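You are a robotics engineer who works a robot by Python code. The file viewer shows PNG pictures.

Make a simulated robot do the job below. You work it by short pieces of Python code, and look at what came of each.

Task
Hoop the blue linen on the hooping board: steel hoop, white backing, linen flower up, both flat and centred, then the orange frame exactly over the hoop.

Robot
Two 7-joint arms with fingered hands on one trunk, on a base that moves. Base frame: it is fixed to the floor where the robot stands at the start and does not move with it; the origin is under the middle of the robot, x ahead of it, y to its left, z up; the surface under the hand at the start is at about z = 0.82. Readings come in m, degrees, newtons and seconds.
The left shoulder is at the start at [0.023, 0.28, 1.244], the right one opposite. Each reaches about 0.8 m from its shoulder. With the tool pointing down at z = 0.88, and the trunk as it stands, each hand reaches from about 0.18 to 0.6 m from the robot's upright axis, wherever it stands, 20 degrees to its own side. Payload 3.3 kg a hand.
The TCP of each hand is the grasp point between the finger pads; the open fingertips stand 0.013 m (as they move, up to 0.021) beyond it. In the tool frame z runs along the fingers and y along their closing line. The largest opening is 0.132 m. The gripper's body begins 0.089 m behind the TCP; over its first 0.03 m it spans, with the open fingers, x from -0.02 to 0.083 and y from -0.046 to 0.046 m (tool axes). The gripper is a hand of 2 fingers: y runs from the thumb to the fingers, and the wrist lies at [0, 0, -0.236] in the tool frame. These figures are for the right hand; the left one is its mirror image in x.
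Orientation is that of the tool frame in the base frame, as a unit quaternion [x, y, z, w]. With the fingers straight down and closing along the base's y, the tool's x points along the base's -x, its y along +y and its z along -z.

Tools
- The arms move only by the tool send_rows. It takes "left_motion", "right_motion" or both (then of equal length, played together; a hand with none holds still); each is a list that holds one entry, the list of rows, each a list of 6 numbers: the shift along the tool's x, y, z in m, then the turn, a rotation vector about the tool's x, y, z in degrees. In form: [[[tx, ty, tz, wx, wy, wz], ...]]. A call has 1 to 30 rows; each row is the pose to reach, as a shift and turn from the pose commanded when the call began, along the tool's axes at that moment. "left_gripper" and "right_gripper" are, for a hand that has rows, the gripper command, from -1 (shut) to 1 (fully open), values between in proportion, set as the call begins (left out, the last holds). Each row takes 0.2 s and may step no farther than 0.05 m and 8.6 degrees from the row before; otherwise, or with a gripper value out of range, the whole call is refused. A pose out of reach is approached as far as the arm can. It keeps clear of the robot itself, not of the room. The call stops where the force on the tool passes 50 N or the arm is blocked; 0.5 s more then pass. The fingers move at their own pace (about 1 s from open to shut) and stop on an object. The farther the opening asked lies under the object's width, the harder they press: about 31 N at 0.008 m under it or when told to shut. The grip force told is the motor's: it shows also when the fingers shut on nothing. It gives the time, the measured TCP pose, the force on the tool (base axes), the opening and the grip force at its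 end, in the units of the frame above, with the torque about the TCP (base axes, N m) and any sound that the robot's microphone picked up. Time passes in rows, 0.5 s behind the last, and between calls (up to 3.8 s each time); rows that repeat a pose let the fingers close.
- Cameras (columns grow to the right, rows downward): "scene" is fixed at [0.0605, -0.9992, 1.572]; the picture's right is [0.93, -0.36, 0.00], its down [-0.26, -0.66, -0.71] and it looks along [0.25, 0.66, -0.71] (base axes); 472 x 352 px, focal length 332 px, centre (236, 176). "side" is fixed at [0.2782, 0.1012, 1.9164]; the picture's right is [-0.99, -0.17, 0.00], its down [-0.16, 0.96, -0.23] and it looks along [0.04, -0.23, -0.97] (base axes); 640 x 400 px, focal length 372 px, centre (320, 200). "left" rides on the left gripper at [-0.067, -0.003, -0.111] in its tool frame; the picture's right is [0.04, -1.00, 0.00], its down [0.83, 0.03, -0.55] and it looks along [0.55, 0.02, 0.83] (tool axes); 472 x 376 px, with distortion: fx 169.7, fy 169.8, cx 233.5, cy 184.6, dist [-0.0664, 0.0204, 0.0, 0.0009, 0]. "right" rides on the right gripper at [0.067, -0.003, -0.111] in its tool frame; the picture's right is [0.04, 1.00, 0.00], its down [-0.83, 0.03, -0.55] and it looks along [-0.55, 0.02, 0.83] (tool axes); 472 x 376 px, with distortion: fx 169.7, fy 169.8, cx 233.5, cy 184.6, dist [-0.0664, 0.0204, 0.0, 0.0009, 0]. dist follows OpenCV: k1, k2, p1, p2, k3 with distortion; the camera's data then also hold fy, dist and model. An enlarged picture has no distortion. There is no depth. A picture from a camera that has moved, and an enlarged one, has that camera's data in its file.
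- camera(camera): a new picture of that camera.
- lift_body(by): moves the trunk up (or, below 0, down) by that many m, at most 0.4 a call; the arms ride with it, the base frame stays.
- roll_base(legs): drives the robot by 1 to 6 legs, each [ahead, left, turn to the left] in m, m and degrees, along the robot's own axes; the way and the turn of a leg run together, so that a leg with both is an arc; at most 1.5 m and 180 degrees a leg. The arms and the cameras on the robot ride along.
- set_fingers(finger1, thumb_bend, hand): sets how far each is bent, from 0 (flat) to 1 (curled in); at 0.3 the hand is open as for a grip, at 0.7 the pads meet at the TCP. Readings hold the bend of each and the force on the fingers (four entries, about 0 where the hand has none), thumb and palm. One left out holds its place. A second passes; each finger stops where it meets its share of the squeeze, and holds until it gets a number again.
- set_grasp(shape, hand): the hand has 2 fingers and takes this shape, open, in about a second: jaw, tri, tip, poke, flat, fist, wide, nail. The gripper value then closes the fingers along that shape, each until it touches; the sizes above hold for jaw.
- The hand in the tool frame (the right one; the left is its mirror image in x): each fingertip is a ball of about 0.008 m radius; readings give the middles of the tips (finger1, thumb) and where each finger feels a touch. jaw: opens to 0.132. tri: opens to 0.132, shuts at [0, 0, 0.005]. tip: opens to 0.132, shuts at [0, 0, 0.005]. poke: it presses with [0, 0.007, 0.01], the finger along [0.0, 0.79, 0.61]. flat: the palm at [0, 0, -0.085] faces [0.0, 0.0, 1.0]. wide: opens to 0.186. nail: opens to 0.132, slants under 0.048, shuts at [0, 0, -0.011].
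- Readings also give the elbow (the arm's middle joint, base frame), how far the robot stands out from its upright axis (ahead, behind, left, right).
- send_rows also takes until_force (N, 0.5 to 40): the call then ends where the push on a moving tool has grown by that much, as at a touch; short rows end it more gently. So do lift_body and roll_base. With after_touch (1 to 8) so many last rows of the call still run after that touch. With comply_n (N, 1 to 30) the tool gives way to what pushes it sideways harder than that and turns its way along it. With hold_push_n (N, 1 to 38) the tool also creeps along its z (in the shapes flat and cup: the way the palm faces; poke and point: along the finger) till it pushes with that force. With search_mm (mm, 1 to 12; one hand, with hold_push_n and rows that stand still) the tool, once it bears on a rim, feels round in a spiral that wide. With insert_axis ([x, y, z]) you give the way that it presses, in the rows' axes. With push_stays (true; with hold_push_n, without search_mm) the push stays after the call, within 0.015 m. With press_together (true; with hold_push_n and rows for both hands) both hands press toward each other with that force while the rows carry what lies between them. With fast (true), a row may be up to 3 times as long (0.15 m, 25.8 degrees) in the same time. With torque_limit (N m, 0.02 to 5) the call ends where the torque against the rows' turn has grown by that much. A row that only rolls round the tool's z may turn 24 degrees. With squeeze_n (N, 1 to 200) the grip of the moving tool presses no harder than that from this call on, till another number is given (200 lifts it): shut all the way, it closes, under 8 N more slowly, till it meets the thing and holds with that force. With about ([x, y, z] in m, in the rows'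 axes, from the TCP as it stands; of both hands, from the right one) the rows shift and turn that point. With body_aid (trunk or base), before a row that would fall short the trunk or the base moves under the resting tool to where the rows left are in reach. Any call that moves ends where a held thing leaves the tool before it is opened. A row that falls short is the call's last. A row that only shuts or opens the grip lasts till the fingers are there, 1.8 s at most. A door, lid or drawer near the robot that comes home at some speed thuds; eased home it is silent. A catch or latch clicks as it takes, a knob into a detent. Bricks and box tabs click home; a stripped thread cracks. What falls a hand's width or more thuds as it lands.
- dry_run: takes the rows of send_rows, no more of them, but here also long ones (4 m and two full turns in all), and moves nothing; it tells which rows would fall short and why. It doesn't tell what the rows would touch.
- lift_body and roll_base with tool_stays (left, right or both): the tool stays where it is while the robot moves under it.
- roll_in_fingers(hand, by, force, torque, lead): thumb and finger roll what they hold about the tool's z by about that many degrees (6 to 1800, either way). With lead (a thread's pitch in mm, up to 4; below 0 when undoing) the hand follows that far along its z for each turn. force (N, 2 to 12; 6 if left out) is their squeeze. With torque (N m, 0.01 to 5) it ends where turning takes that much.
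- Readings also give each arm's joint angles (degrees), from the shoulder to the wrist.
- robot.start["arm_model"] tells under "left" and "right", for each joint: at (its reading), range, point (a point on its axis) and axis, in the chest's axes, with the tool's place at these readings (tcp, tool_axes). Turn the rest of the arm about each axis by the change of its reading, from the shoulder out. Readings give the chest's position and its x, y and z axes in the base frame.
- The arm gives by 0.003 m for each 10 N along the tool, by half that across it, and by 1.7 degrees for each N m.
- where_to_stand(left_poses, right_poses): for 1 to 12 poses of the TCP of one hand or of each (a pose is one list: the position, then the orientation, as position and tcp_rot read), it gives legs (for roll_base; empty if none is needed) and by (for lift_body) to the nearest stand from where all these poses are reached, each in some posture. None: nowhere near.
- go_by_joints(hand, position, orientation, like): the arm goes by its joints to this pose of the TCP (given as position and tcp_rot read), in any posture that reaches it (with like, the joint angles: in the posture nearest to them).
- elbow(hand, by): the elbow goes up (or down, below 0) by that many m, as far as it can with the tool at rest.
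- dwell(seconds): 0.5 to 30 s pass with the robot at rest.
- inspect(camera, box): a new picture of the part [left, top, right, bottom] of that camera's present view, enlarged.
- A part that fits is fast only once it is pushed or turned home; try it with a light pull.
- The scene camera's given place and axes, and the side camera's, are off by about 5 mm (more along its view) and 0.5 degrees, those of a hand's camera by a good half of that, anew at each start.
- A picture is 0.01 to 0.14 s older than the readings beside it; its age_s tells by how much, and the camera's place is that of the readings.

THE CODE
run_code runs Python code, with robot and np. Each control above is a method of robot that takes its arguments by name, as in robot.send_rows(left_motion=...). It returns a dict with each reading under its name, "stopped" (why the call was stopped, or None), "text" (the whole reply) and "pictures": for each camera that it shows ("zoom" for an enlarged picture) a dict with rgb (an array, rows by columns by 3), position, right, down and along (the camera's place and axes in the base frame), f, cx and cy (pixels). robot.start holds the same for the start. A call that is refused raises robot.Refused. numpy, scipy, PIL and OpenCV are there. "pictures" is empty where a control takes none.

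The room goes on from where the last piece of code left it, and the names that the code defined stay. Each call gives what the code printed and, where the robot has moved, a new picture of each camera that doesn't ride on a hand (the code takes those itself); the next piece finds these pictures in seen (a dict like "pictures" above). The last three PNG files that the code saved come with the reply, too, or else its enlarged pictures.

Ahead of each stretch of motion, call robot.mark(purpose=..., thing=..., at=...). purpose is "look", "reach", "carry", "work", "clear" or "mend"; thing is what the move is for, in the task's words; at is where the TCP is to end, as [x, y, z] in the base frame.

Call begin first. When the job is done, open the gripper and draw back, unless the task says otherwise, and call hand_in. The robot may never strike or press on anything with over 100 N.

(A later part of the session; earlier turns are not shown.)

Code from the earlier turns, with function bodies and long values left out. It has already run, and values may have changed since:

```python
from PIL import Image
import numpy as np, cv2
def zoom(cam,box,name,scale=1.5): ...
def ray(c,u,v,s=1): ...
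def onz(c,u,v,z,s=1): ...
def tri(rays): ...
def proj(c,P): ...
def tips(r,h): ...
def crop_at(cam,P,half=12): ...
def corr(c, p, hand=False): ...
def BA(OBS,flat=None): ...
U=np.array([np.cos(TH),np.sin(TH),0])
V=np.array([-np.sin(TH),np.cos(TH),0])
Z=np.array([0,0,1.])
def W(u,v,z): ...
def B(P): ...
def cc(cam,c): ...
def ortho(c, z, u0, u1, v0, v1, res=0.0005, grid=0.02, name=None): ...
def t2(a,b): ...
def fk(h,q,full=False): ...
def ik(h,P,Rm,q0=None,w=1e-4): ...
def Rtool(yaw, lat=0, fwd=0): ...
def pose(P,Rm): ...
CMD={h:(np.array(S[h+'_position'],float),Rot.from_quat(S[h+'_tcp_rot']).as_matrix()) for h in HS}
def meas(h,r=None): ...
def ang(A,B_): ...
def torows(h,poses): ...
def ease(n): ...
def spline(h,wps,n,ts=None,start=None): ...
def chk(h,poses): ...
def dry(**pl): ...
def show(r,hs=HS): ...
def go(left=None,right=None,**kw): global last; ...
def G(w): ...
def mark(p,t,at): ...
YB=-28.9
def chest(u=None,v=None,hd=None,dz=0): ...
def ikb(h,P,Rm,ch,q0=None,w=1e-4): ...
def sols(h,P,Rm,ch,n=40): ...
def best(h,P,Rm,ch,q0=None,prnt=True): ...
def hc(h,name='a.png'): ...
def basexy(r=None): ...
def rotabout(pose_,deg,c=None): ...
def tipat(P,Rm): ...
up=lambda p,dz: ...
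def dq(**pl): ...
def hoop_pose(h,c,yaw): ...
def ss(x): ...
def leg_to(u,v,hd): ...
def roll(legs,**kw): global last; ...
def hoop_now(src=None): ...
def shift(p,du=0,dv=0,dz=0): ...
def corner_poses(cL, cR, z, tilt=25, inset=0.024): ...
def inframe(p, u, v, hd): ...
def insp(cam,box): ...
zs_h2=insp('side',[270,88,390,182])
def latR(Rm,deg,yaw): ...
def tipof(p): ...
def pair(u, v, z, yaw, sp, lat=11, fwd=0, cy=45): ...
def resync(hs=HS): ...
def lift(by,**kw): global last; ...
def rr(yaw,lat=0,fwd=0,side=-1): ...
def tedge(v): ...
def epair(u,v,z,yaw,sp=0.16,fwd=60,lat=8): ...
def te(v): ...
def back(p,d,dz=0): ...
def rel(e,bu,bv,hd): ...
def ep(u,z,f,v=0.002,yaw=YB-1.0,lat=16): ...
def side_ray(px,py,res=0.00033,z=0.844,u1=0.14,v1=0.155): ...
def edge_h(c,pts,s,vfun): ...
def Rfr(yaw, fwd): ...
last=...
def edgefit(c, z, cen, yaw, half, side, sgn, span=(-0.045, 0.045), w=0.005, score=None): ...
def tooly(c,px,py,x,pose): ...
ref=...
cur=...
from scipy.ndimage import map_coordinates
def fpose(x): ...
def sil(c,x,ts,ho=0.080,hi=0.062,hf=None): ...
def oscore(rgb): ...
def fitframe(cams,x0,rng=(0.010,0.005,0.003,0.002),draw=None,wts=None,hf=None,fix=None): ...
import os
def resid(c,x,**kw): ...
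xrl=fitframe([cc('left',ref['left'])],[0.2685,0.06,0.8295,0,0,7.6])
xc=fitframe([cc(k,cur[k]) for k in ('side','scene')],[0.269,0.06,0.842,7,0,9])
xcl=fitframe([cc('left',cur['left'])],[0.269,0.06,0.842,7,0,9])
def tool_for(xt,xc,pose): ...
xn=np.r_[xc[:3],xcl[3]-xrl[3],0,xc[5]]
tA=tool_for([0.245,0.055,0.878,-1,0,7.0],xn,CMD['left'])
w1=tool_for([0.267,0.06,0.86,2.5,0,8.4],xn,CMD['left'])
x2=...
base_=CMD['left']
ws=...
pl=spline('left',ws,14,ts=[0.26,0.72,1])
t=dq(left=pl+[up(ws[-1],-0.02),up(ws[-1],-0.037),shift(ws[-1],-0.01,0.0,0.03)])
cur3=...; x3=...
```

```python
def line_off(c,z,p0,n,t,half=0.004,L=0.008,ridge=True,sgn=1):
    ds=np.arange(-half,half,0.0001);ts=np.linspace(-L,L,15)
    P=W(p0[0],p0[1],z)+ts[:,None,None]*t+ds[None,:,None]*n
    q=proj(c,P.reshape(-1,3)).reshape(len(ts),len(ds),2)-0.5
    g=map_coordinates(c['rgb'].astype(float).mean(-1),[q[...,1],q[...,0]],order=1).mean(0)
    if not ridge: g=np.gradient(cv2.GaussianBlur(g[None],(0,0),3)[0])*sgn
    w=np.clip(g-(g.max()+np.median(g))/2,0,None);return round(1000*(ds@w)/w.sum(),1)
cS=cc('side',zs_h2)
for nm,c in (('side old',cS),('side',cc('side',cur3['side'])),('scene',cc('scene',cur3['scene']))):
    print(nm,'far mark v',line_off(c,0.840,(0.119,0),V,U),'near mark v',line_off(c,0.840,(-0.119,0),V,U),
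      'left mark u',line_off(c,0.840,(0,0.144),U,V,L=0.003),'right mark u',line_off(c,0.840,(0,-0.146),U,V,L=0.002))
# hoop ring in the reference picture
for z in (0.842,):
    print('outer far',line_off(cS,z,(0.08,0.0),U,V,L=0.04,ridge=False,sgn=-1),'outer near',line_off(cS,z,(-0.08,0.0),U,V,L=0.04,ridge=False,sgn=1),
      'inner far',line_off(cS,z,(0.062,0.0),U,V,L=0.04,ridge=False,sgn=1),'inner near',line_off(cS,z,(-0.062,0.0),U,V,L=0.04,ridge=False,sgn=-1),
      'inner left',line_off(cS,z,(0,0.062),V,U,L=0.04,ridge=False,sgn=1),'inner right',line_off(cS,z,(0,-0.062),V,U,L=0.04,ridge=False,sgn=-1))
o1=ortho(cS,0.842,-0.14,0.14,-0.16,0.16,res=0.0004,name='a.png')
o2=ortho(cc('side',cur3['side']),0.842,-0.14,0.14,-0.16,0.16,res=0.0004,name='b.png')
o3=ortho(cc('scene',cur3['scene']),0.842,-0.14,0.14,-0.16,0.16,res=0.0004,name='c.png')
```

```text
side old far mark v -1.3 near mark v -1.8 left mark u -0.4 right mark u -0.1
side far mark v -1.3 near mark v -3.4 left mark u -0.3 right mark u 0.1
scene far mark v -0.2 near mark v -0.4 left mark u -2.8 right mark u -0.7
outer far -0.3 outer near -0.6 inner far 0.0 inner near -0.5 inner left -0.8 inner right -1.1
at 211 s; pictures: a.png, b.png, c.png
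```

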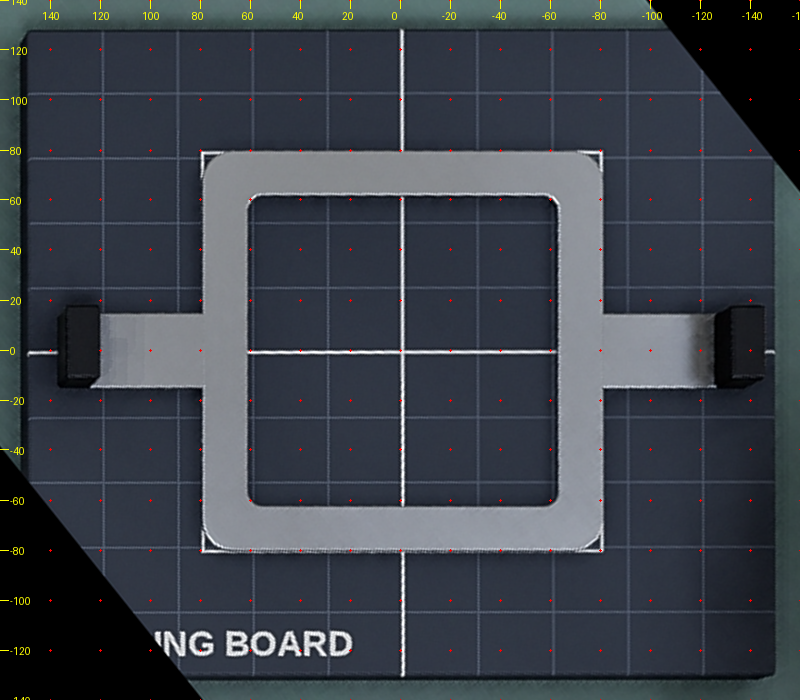

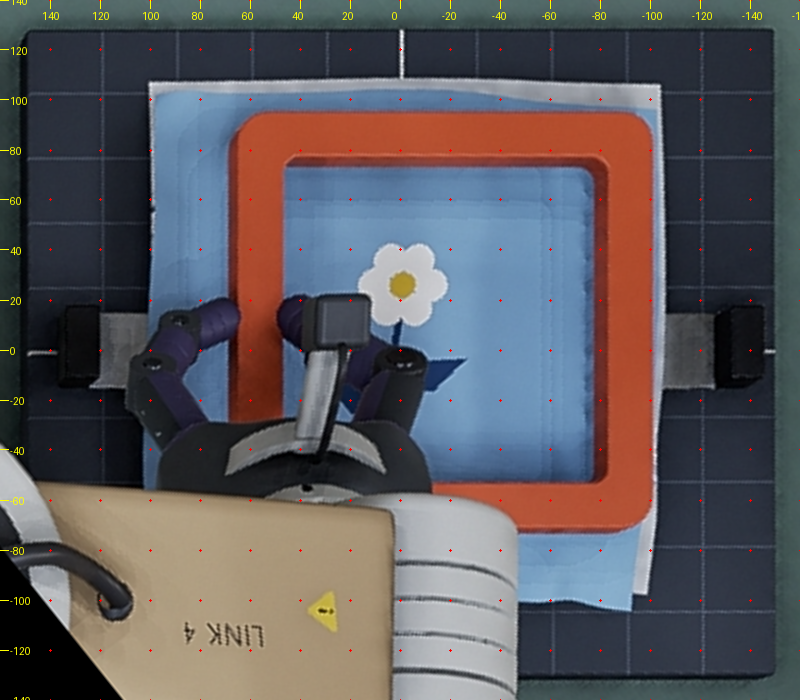

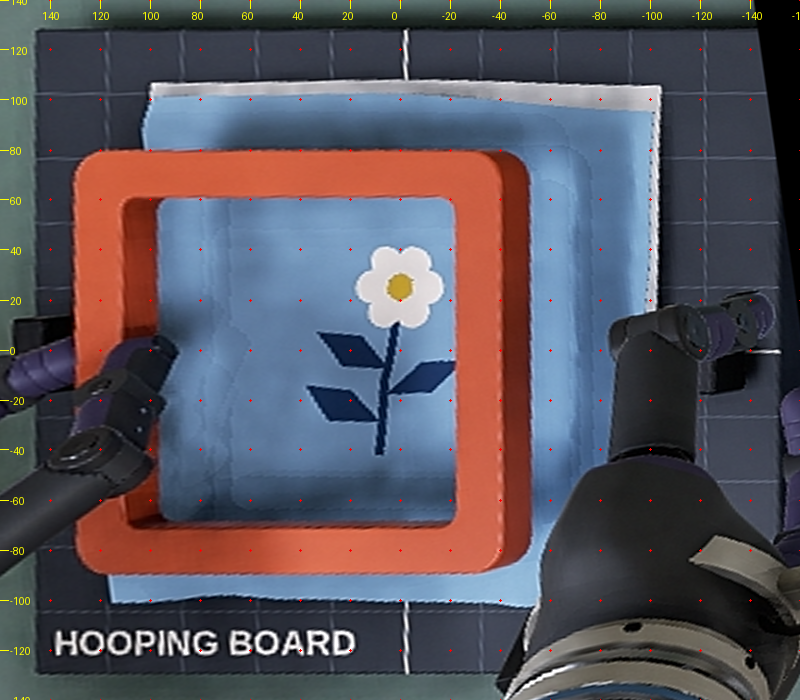

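```python
base_=CMD['left']
tgt=tool_for([0.0003,-0.0005,0.8505,1.0,0,0],x3,base_)
mid_=tool_for([0.0003,-0.0005,0.868,1.0,0,0],x3,base_)
pl=spline('left',[mid_,tgt],9,ts=[0.45,1])
t=dq(left=pl);print(t,B(tgt[0]))
if t.startswith('every'):
    r=go(left=pl,until_force=5)
    cur4={'left':zoom('left',[130,20,450,340],'a.png',scale=2),'side':zoom('side',[265,70,395,190],'b.png',scale=1.5),'scene':zoom('scene',[190,135,300,230],'c.png',scale=2)}
    x4=fitframe([cc(k,cur4[k]) for k in ('side','scene')],[0,-0.001,0.852,0,0,0])
    x4l=fitframe([cc('left',cur4['left'])],x4)
```

```text
every row is in reach [-0.0007  0.07    0.8554]
t 213.6 stopped: None
  left uvz [-0.0011  0.0705  0.8552] err [-0.1  0.6 -0.2] 0.4deg F [-0.1, 0.6, -0.2] T [0.15, -0.06, 0.03] w 0.015 gf 31.3 ff [29.8, 0.1, 0.1, 0.1, 29.9, 0.1]
     tips [[0.0011, 0.083, 0.8498], [0.0008, 0.0558, 0.8544]] tool [[0.0013, 0.0131, 0.0041], [0.0002, -0.0145, 0.0034]] q [102.7, 32.8, -124.3, 134.1, -50.9, -57.1, -96.5] elbow [-0.1644  0.2854  1.1859]
   ["left joints allow a turn about the tool's z of: [80.0, -270.0]"]
uvz mm [ -0.1  -0.2 853. ] roll,pitch,yaw [-0.3  -0.15 -0.47] med 0.42 n [137, 148]
uvz mm [ -0.8   0.5 849.7] roll,pitch,yaw [ 0.12  0.61 -0.57] med 0.29 n [147]
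at 214 s; pictures: scene, side, a.png, b.png, c.png
```

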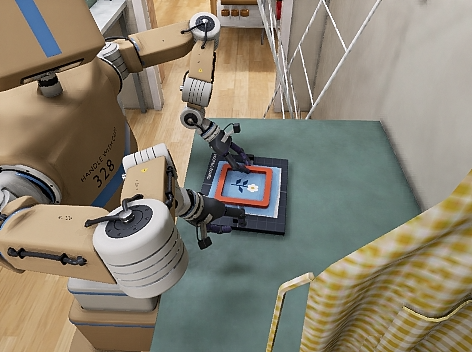

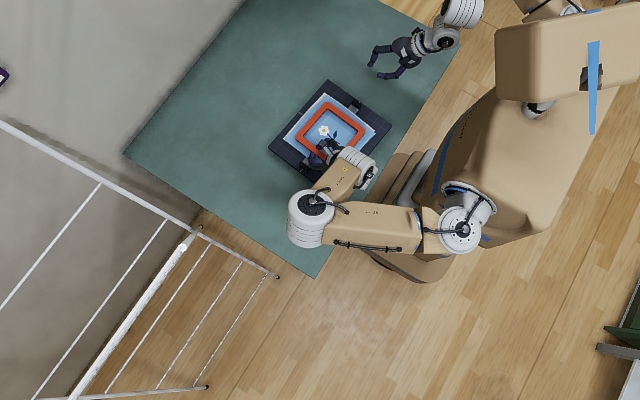

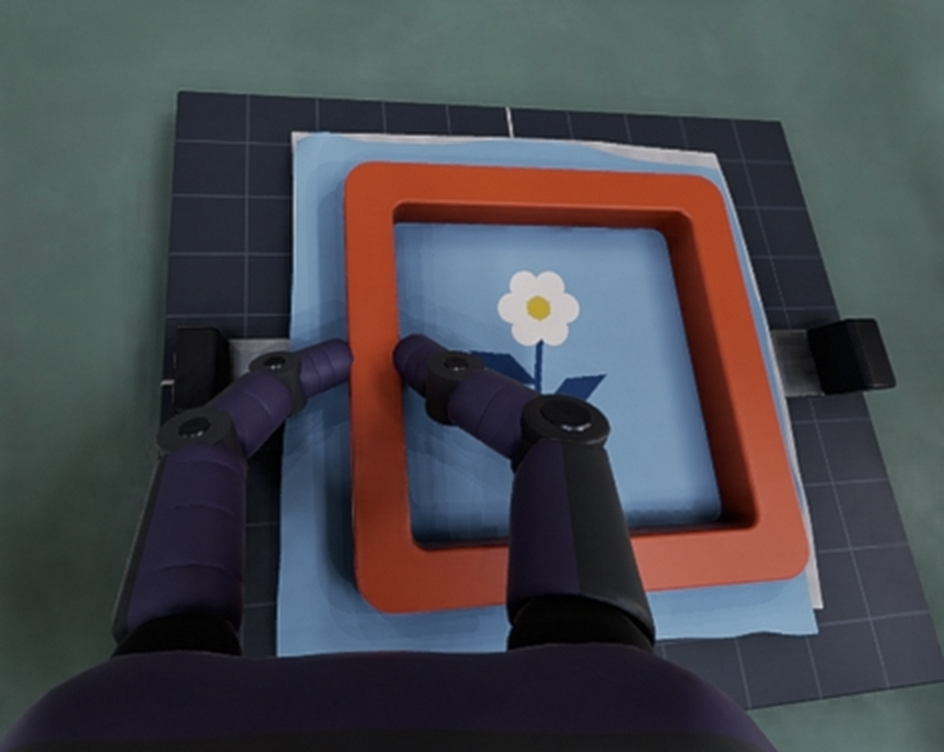

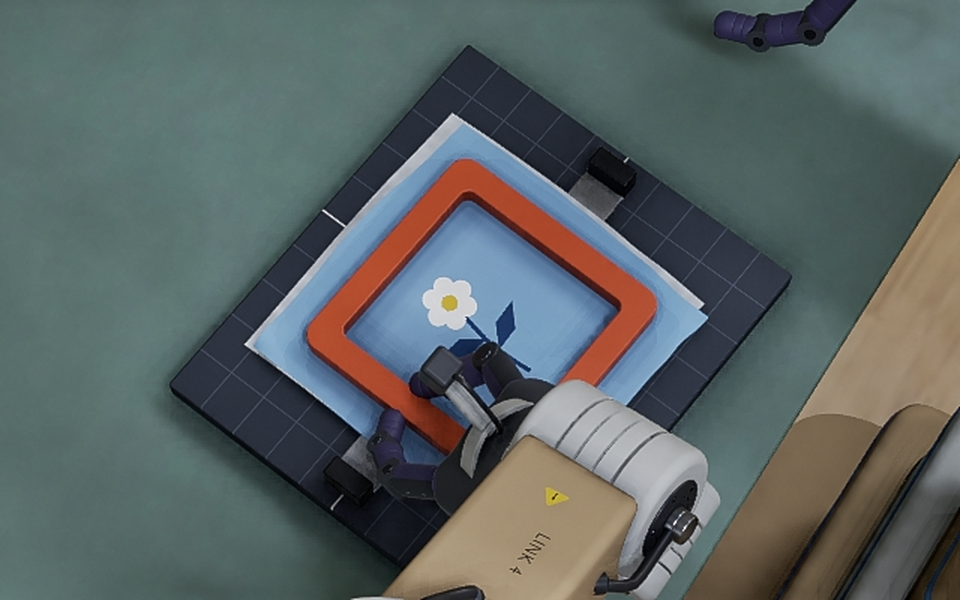

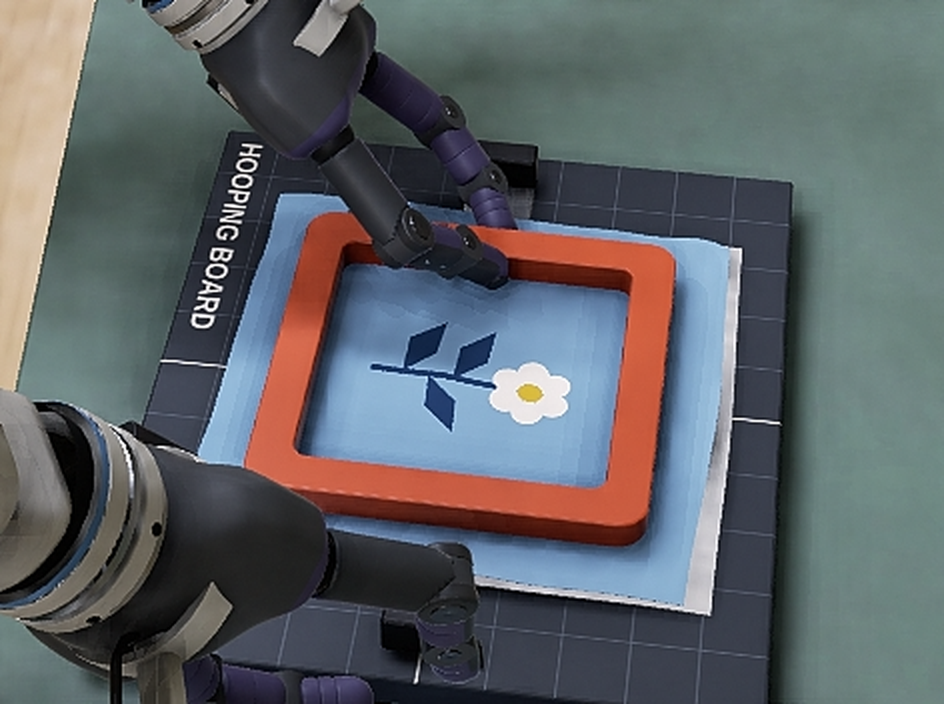

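```python
p0=CMD['left']
pl=[p0,p0,up(p0,0.001),up(p0,0.002)]+spline('left',[up(p0,0.025),shift(p0,0.0,0.03,0.065)],7,start=up(p0,0.002),ts=[0.5,1])
t=dq(left=pl);print(t)
mark('clear','orange frame',pl[-1][0])
if t.startswith('every'):
    r=go(left=pl,left_gripper=0.025/0.093-1)
    print([l for l in r['text'].split('\n') if 'sound' in l.lower() or 'click' in l.lower()])
    cur5={'left':zoom('left',[130,20,450,340],'a.png',scale=2),'side':zoom('side',[265,70,395,190],'b.png',scale=1.5),'scene':zoom('scene',[190,135,300,230],'c.png',scale=2)}
    x5=fitframe([cc(k,cur5[k]) for k in ('side','scene')],[0,-0.001,0.852,0,0,0])
    x5l=fitframe([cc('left',cur5['left'])],x5)
```

```text
every row is in reach
t 217.1 stopped: None
  left uvz [-0.0002  0.1011  0.9197] err [ 0.9  0.6 -0.7] 0.3deg F [0.3, 0.6, 0.5] T [0.03, -0.01, -0.02] w 0.0252 gf 0.0 ff [0.1, 0.0, 0.0, 0.0, 0.0, 0.1]
     tips [[0.004, 0.1215, 0.9136], [0.0026, 0.0797, 0.9191]] tool [[-0.0001, 0.0211, 0.0052], [-0.0003, -0.0211, 0.0046]] q [115.7, 41.2, -120.9, 140.7, -57.7, -44.3, -94.0] elbow [-0.2054  0.3178  1.237 ]
   ["left joints allow a turn about the tool's z of: [70.0, -260.0]"]
[]
uvz mm [ -1.6   4.7 852.9] roll,pitch,yaw [-0.2  -0.04  0.52] med 0.35 n [131, 166]
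uvz mm [ -3.7   3.4 849.7] roll,pitch,yaw [0.19 0.07 0.51] med 0.24 n [139]
at 217 s; pictures: scene, side, a.png, b.png, c.png
```

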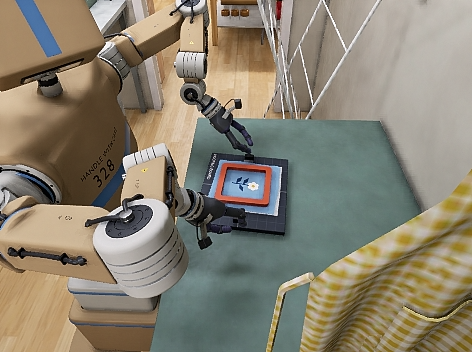

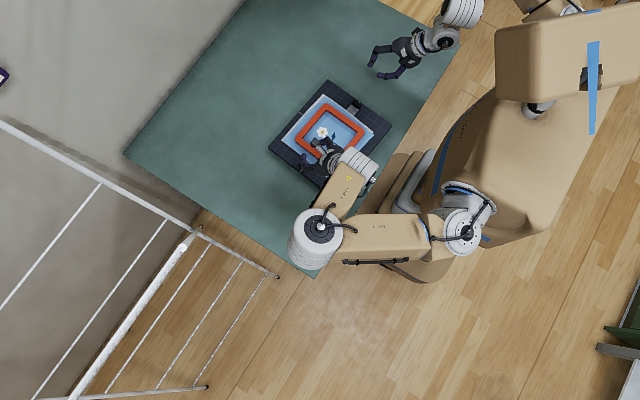

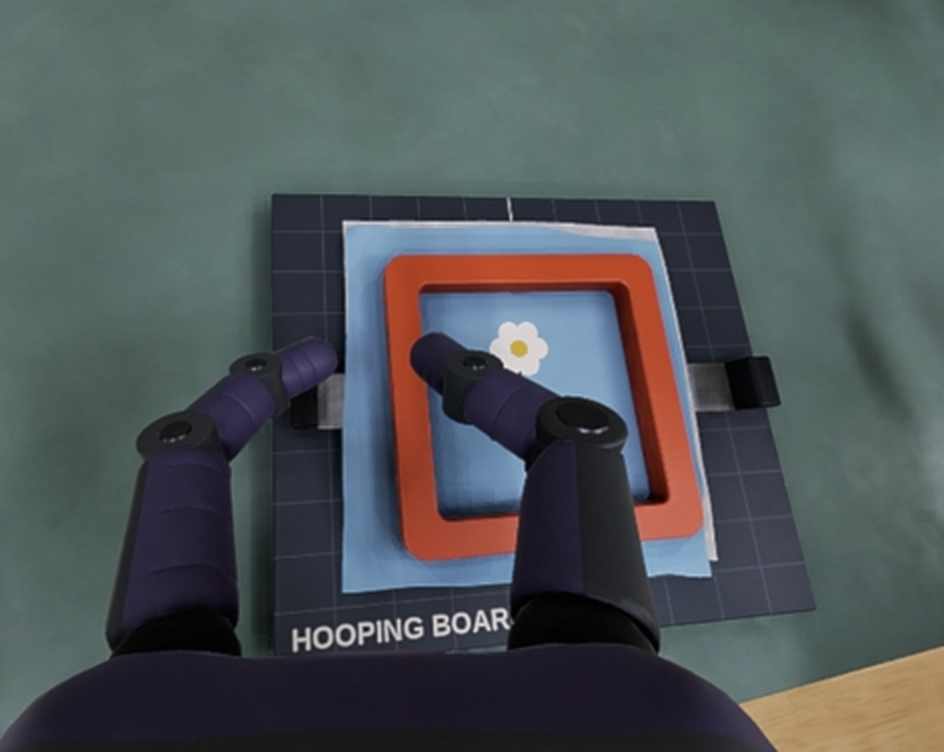

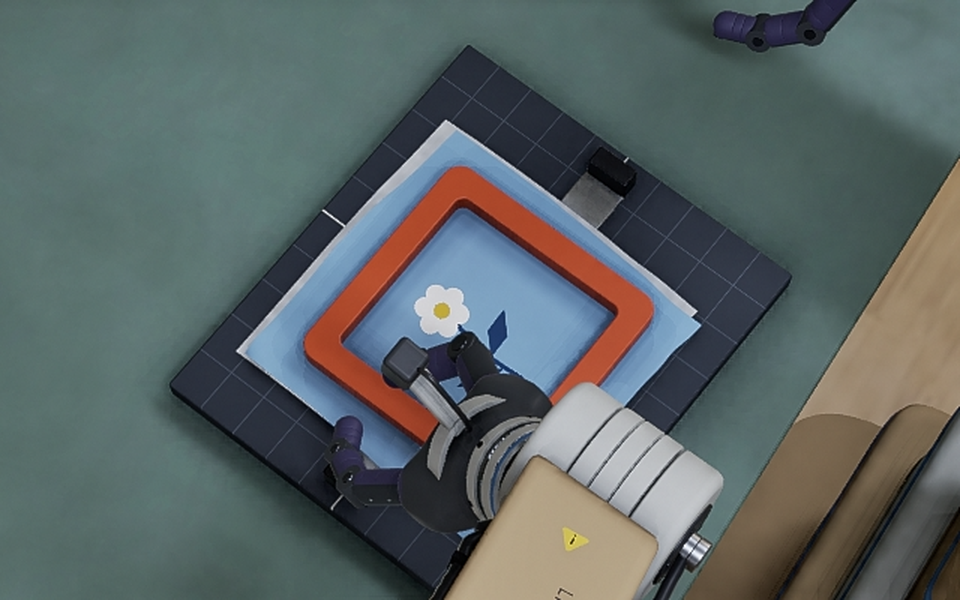

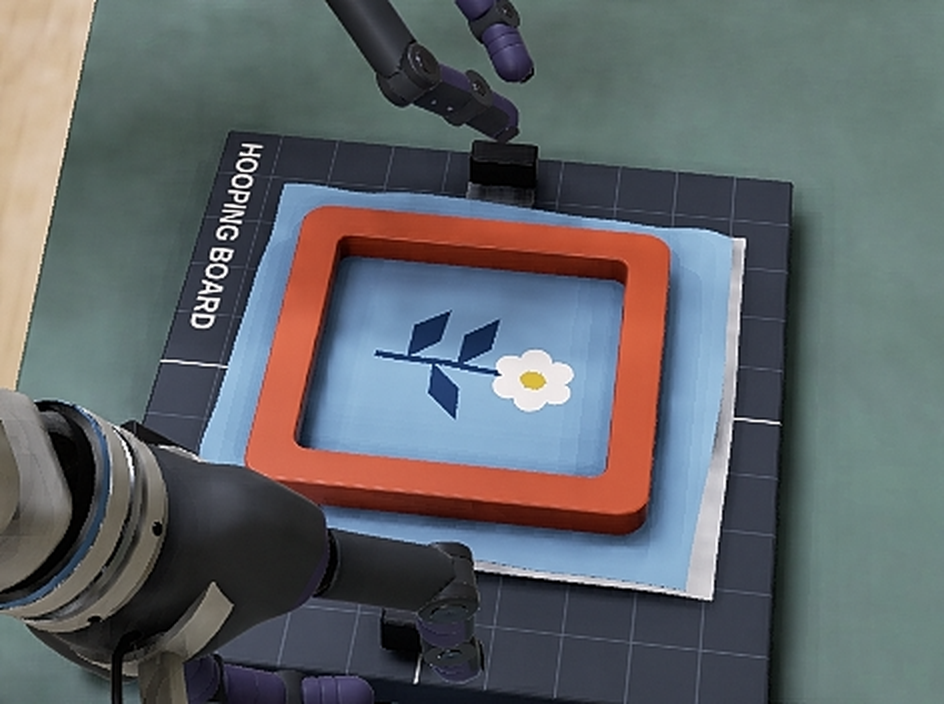

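```python
o2=ortho(cc('side',cur5['side']),0.844,-0.14,0.14,-0.16,0.16,res=0.00035,name='a.png')
resync(['right']);print(B(CMD['right'][0]),B(meas('right')[0]))
for lat in (12,20,28):
    Rr=Rtool(YB,-lat,0)
    a=tipat(W(0.0,-0.089,0.875),Rr);b=tipat(W(0.0,-0.087,0.850),Rr)
    pl=spline('right',[tipat(W(0.0,-0.13,0.91),Rtool(YB,-lat,8)),a,b],12)
    print(lat,dq(right=pl),best('right',*b,chest(),q0=last['right_joint angles']))
```

```text
[ 0.0027 -0.2189  0.933 ] [ 0.0009 -0.2189  0.9331]
12 every row is in reach [ 104   -8 -111   73  -59   17    2] e=0mm m=15 el=[ 0.29 -0.21  0.06]
20 every row is in reach [ 100    1 -106   82  -55   10    0] e=0mm m=24 el=[ 0.3  -0.26  0.04]
28 every row is in reach [ 92  10 -98  88 -54   3  -5] e=0mm m=29 el=[ 0.31 -0.3   0.01]
at 217 s; pictures: scene, side, a.png
```

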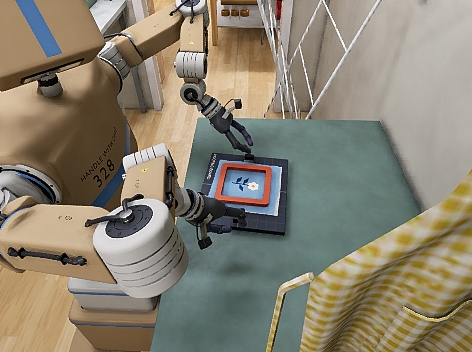

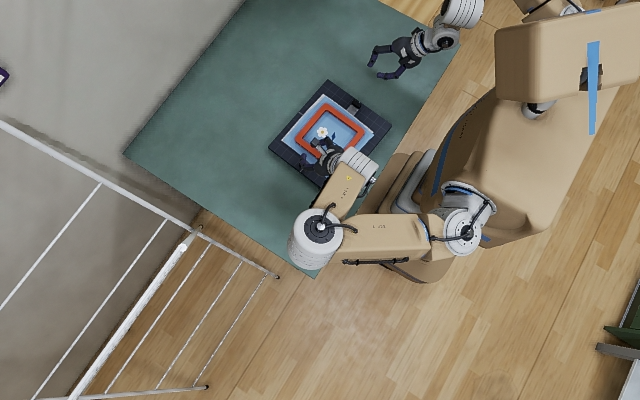

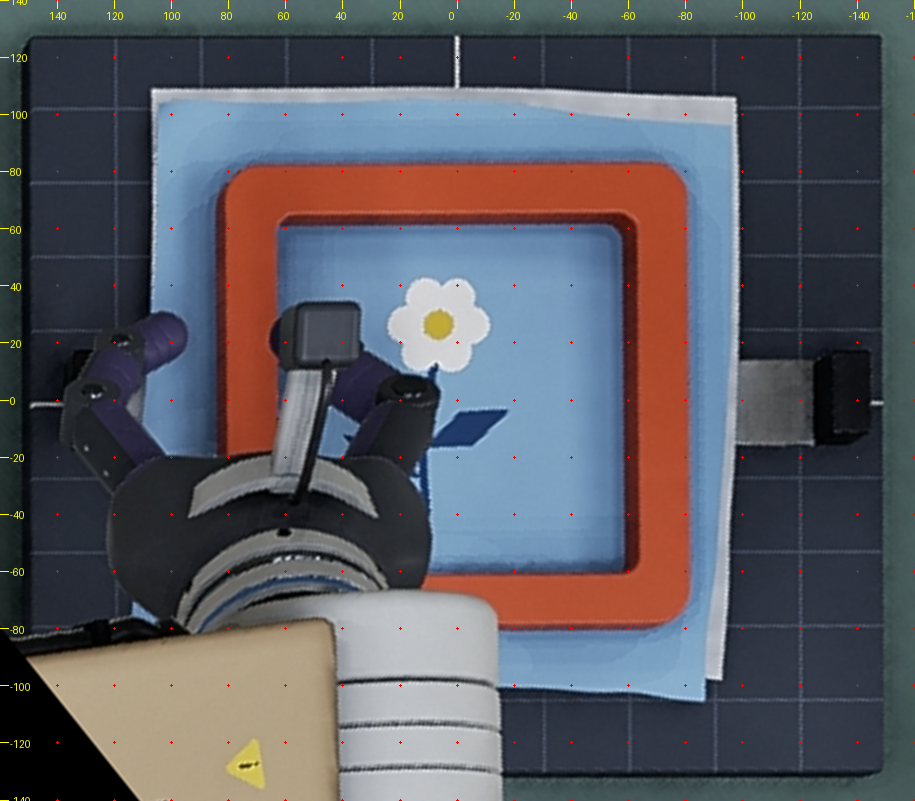

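```python
Rr=Rtool(YB,-20,0)
a=tipat(W(0.0,-0.092,0.882),Rr);b=tipat(W(0.0,-0.0875,0.8555),Rr)
pl=spline('right',[tipat(W(0.0,-0.135,0.91),Rtool(YB,-19,10)),a,b],13,ts=[0.45,0.75,1])
t=dq(right=pl);print(t)
mark('mend','orange frame',b[0]-0.004*Z)
if t.startswith('every'):
    r=go(right=pl,right_gripper=G(0.044))
    cur6={'left':zoom('left',[130,20,450,340],'a.png',scale=2),'side':zoom('side',[265,70,395,190],'b.png',scale=1.5),'scene':zoom('scene',[190,135,300,230],'c.png',scale=2)}
    zr=zoom('right',[130,90,340,260],'a.png',scale=2)
    x6=fitframe([cc(k,cur6[k]) for k in ('side','scene')],x5)
    x6l=fitframe([cc('left',cur6['left'])],x5l)
```

```text
every row is in reach
t 220.6 stopped: None
  right uvz [-0.0008 -0.0885  0.8586] err [-0.4  1.  -1.6] 0.2deg F [-0.1, -0.6, 0.1] T [0.0, 0.03, -0.05] w 0.0434 gf 0.1 ff [0.1, 0.0, 0.0, 0.1, 0.1, 0.1]
     tips [[-0.0308, -0.0861, 0.8526], [0.0306, -0.0867, 0.8535]] tool [[-0.0003, 0.03, 0.0064], [0.0001, -0.0314, 0.0055]] q [97.4, 2.3, -99.4, 82.7, -61.4, 6.9, -1.3] elbow [-0.0546 -0.3911  1.1767]
   ["right joints allow a turn about the tool's z of: [180.0, -200.0]"]
uvz mm [ -1.6   4.8 852.9] roll,pitch,yaw [-0.55 -0.75  0.55] med 0.32 n [131, 74]
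uvz mm [ -3.6   3.3 850.2] roll,pitch,yaw [-0.24  0.52  0.35] med 0.29 n [139]
at 221 s; pictures: scene, side, b.png, c.png, a.png
```

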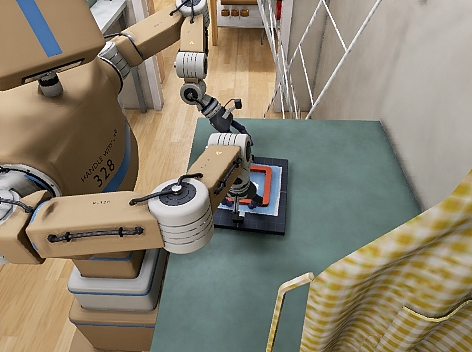

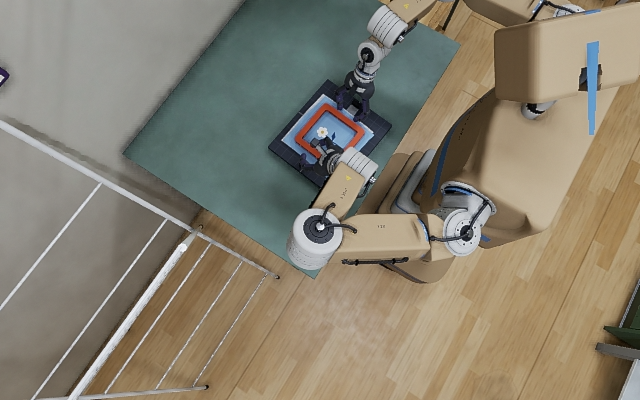

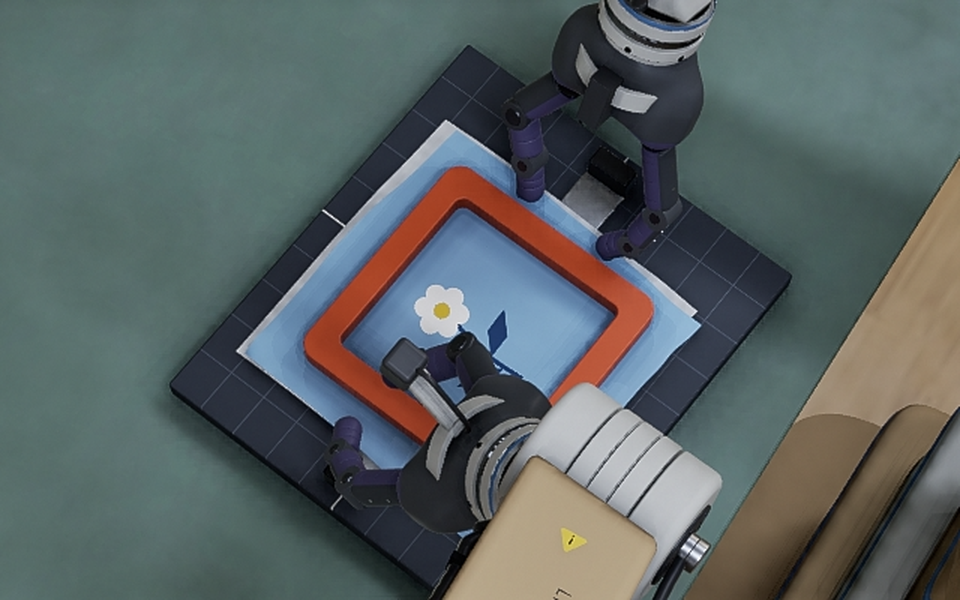

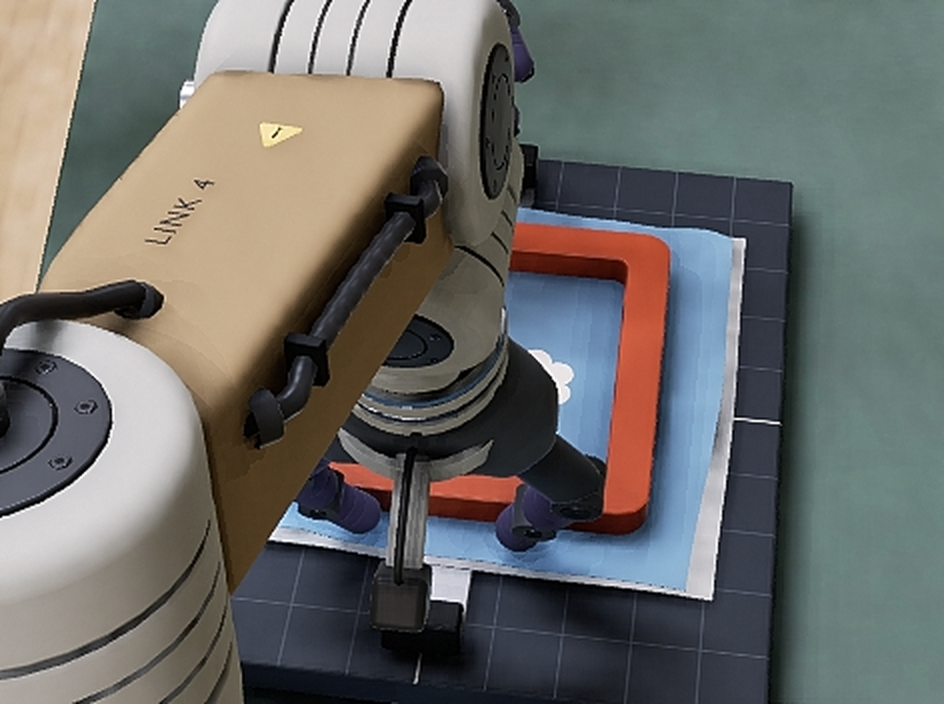

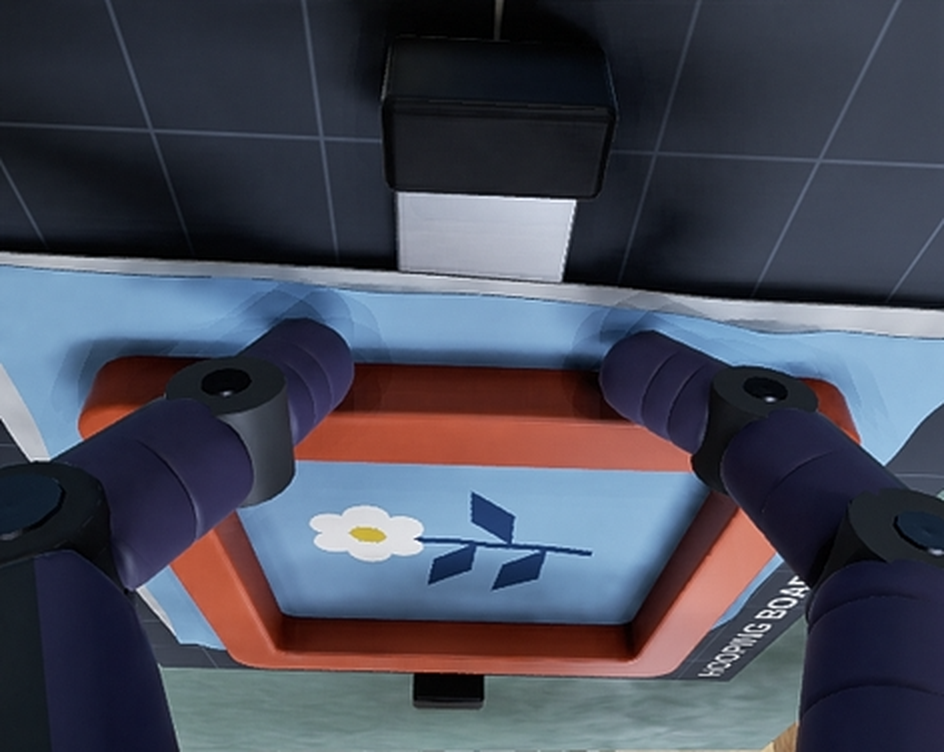

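```python
p0=CMD['right'];pA=shift(p0,0,-0.0005,-0.0015)
pB=rotabout(shift(pA,0.0005,-0.0058,0),-0.5,tipof(shift(pA,0.0005,-0.0058,0)))
print(B(pA[0]),B(pB[0]))
pl=[pA]*6+spline('right',[pB],5,start=pA)+[pB]
r=go(right=pl,hold_push_n=5)
cur7={'left':zoom('left',[130,20,450,340],'a.png',scale=2),'side':zoom('side',[265,70,395,190],'b.png',scale=1.5),'scene':zoom('scene',[190,135,300,230],'c.png',scale=2)}
zr=zoom('right',[130,90,340,260],'a.png',scale=2)
x7=fitframe([cc(k,cur7[k]) for k in ('side','scene')],[-0.0005,0,0.853,0,0,0])
x7s=fitframe([cc('side',cur7['side'])],x7,fix={2:0.853,3:0,4:0})
x5s=fitframe([cc('side',cur5['side'])],x5,fix={2:0.853,3:0,4:0})
x7l=fitframe([cc('left',cur7['left'])],x7)
o2=ortho(cc('side',cur7['side']),0.844,-0.14,0.14,-0.16,0.16,res=0.00035,name='b.png')
```

```text
[ 0.     -0.0897  0.8587] [ 0.0005 -0.0955  0.8587]
t 223.2 stopped: None
  right uvz [-0.0002 -0.0912  0.8541] err [0. 0. 0.] 0.0deg F [-0.3, 0.7, 5.3] T [0.02, 0.03, -0.01] w 0.0429 gf 0.0 ff [0.0, 0.0, 0.0, 0.0, 0.1, 0.0]
     tips [[-0.0302, -0.0897, 0.85], [0.0299, -0.0901, 0.8489]] tool [[0.0003, 0.03, 0.0043], [0.0005, -0.0301, 0.0053]] q [96.5, 3.2, -99.7, 83.2, -60.8, 6.2, -1.4] elbow [-0.0562 -0.3939  1.1733]
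   ["right joints allow a turn about the tool's z of: [180.0, -200.0]"]
uvz mm [ -1.4   0.8 854. ] roll,pitch,yaw [-1.31 -0.46  0.31] med 0.33 n [126, 73]
uvz mm [ -1.    0.2 853. ] roll,pitch,yaw [-0.   -0.    0.63] med 0.43 n [126]
uvz mm [ -1.4   4.8 853. ] roll,pitch,yaw [-0.   -0.    0.65] med 0.43 n [131]
uvz mm [ -3.6  -0.7 851.1] roll,pitch,yaw [-1.05  0.59  0.07] med 0.25 n [139]
at 223 s; pictures: scene, side, c.png, a.png, b.png
```

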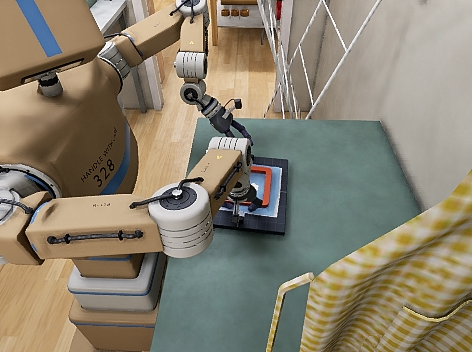

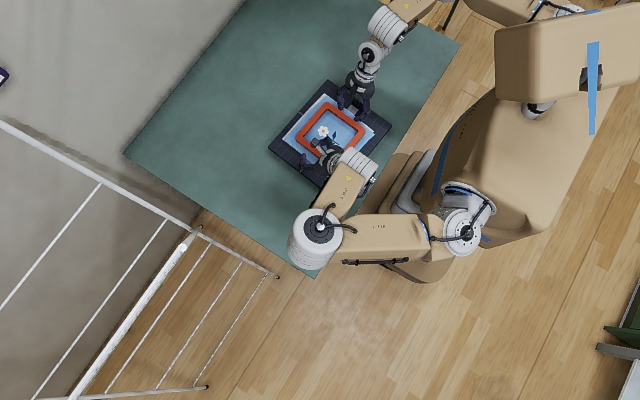

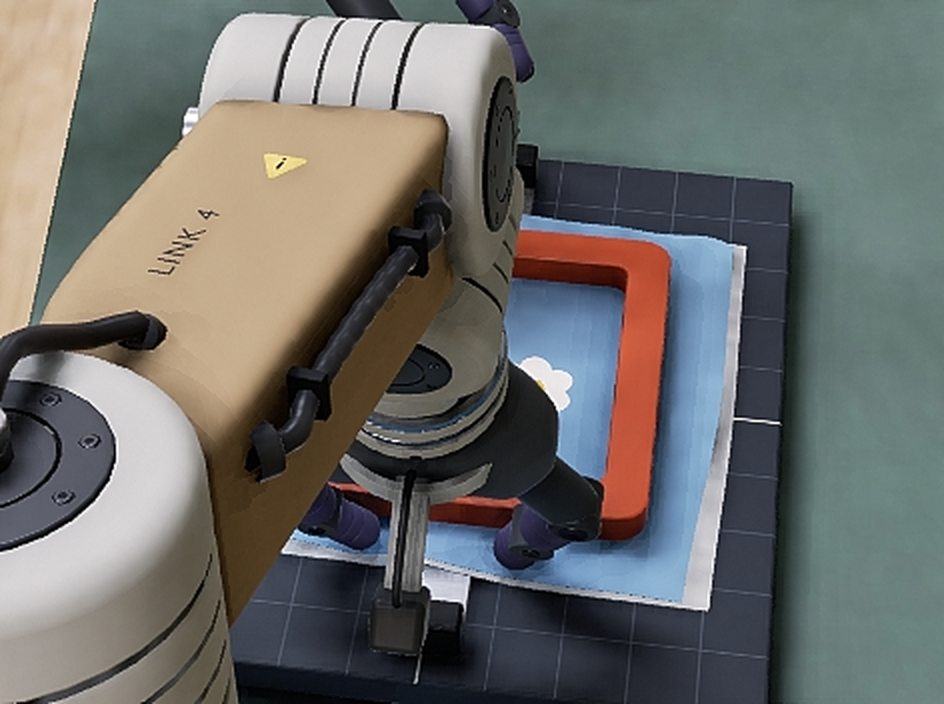

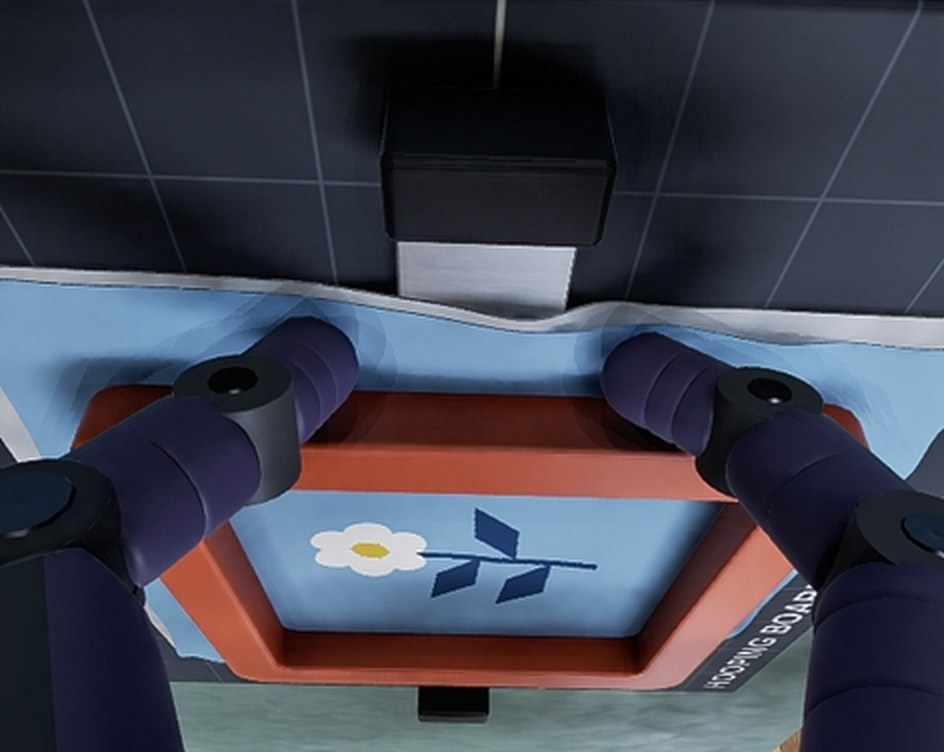

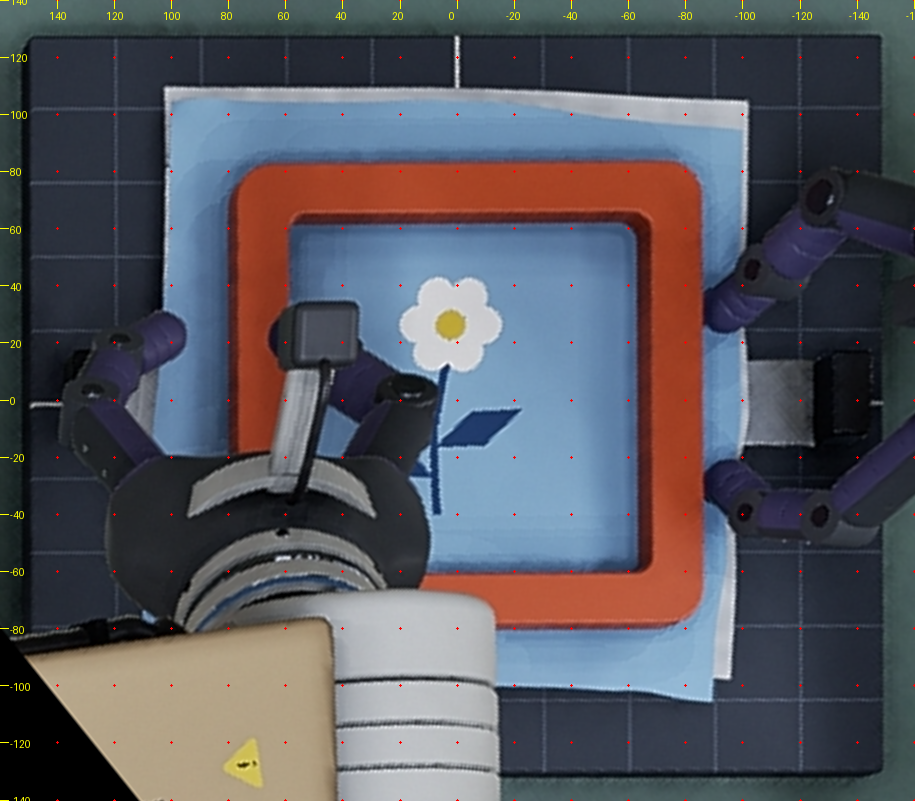

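```python
p0=CMD['right'];pB=shift(p0,0.0009,-0.0018,0)
pl=spline('right',[pB],3)+[pB]*2+spline('right',[up(pB,0.008),shift(pB,0,-0.004,0.035)],6,start=pB,ts=[0.45,1])
r=go(right=pl)
cur8={'left':zoom('left',[130,20,450,340],'a.png',scale=2),'side':zoom('side',[265,70,395,190],'b.png',scale=1.5),'scene':zoom('scene',[190,135,300,230],'c.png',scale=2)}
zr=zoom('right',[110,50,360,250],'a.png',scale=2)
x8=fitframe([cc(k,cur8[k]) for k in ('side','scene')],[-0.0005,-0.001,0.853,0,0,0])
x8s=fitframe([cc('side',cur8['side'])],x8,fix={2:0.853,3:0,4:0})
x8l=fitframe([cc('left',cur8['left'])],x8)
o2=ortho(cc('side',cur8['side']),0.844,-0.14,0.14,-0.16,0.16,res=0.00035,name='b.png')
```

```text
t 225.9 stopped: None
  right uvz [ 0.001  -0.098   0.8874] err [-0.2 -1.1 -1.7] 0.2deg F [0.3, -0.1, -0.3] T [0.0, -0.06, -0.01] w 0.0459 gf 0.1 ff [0.0, 0.1, 0.0, 0.1, 0.0, 0.0]
     tips [[-0.029, -0.0966, 0.8833], [0.0318, -0.0965, 0.8829]] tool [[0.0003, 0.03, 0.0043], [-0.0001, -0.0308, 0.0048]] q [100.2, 4.7, -97.0, 85.5, -64.0, 8.7, 0.3] elbow [-0.0575 -0.4005  1.1914]
   ["right joints allow a turn about the tool's z of: [180.0, -200.0]"]
uvz mm [ -1.4  -1.3 853.1] roll,pitch,yaw [-0.36 -0.22  0.71] med 0.32 n [126, 88]
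uvz mm [ -1.2  -1.4 853. ] roll,pitch,yaw [ 0.   -0.    0.81] med 0.36 n [126]
uvz mm [ -3.5  -2.8 849.6] roll,pitch,yaw [0.24 0.04 0.69] med 0.28 n [136]
at 226 s; pictures: scene, side, c.png, a.png, b.png
```

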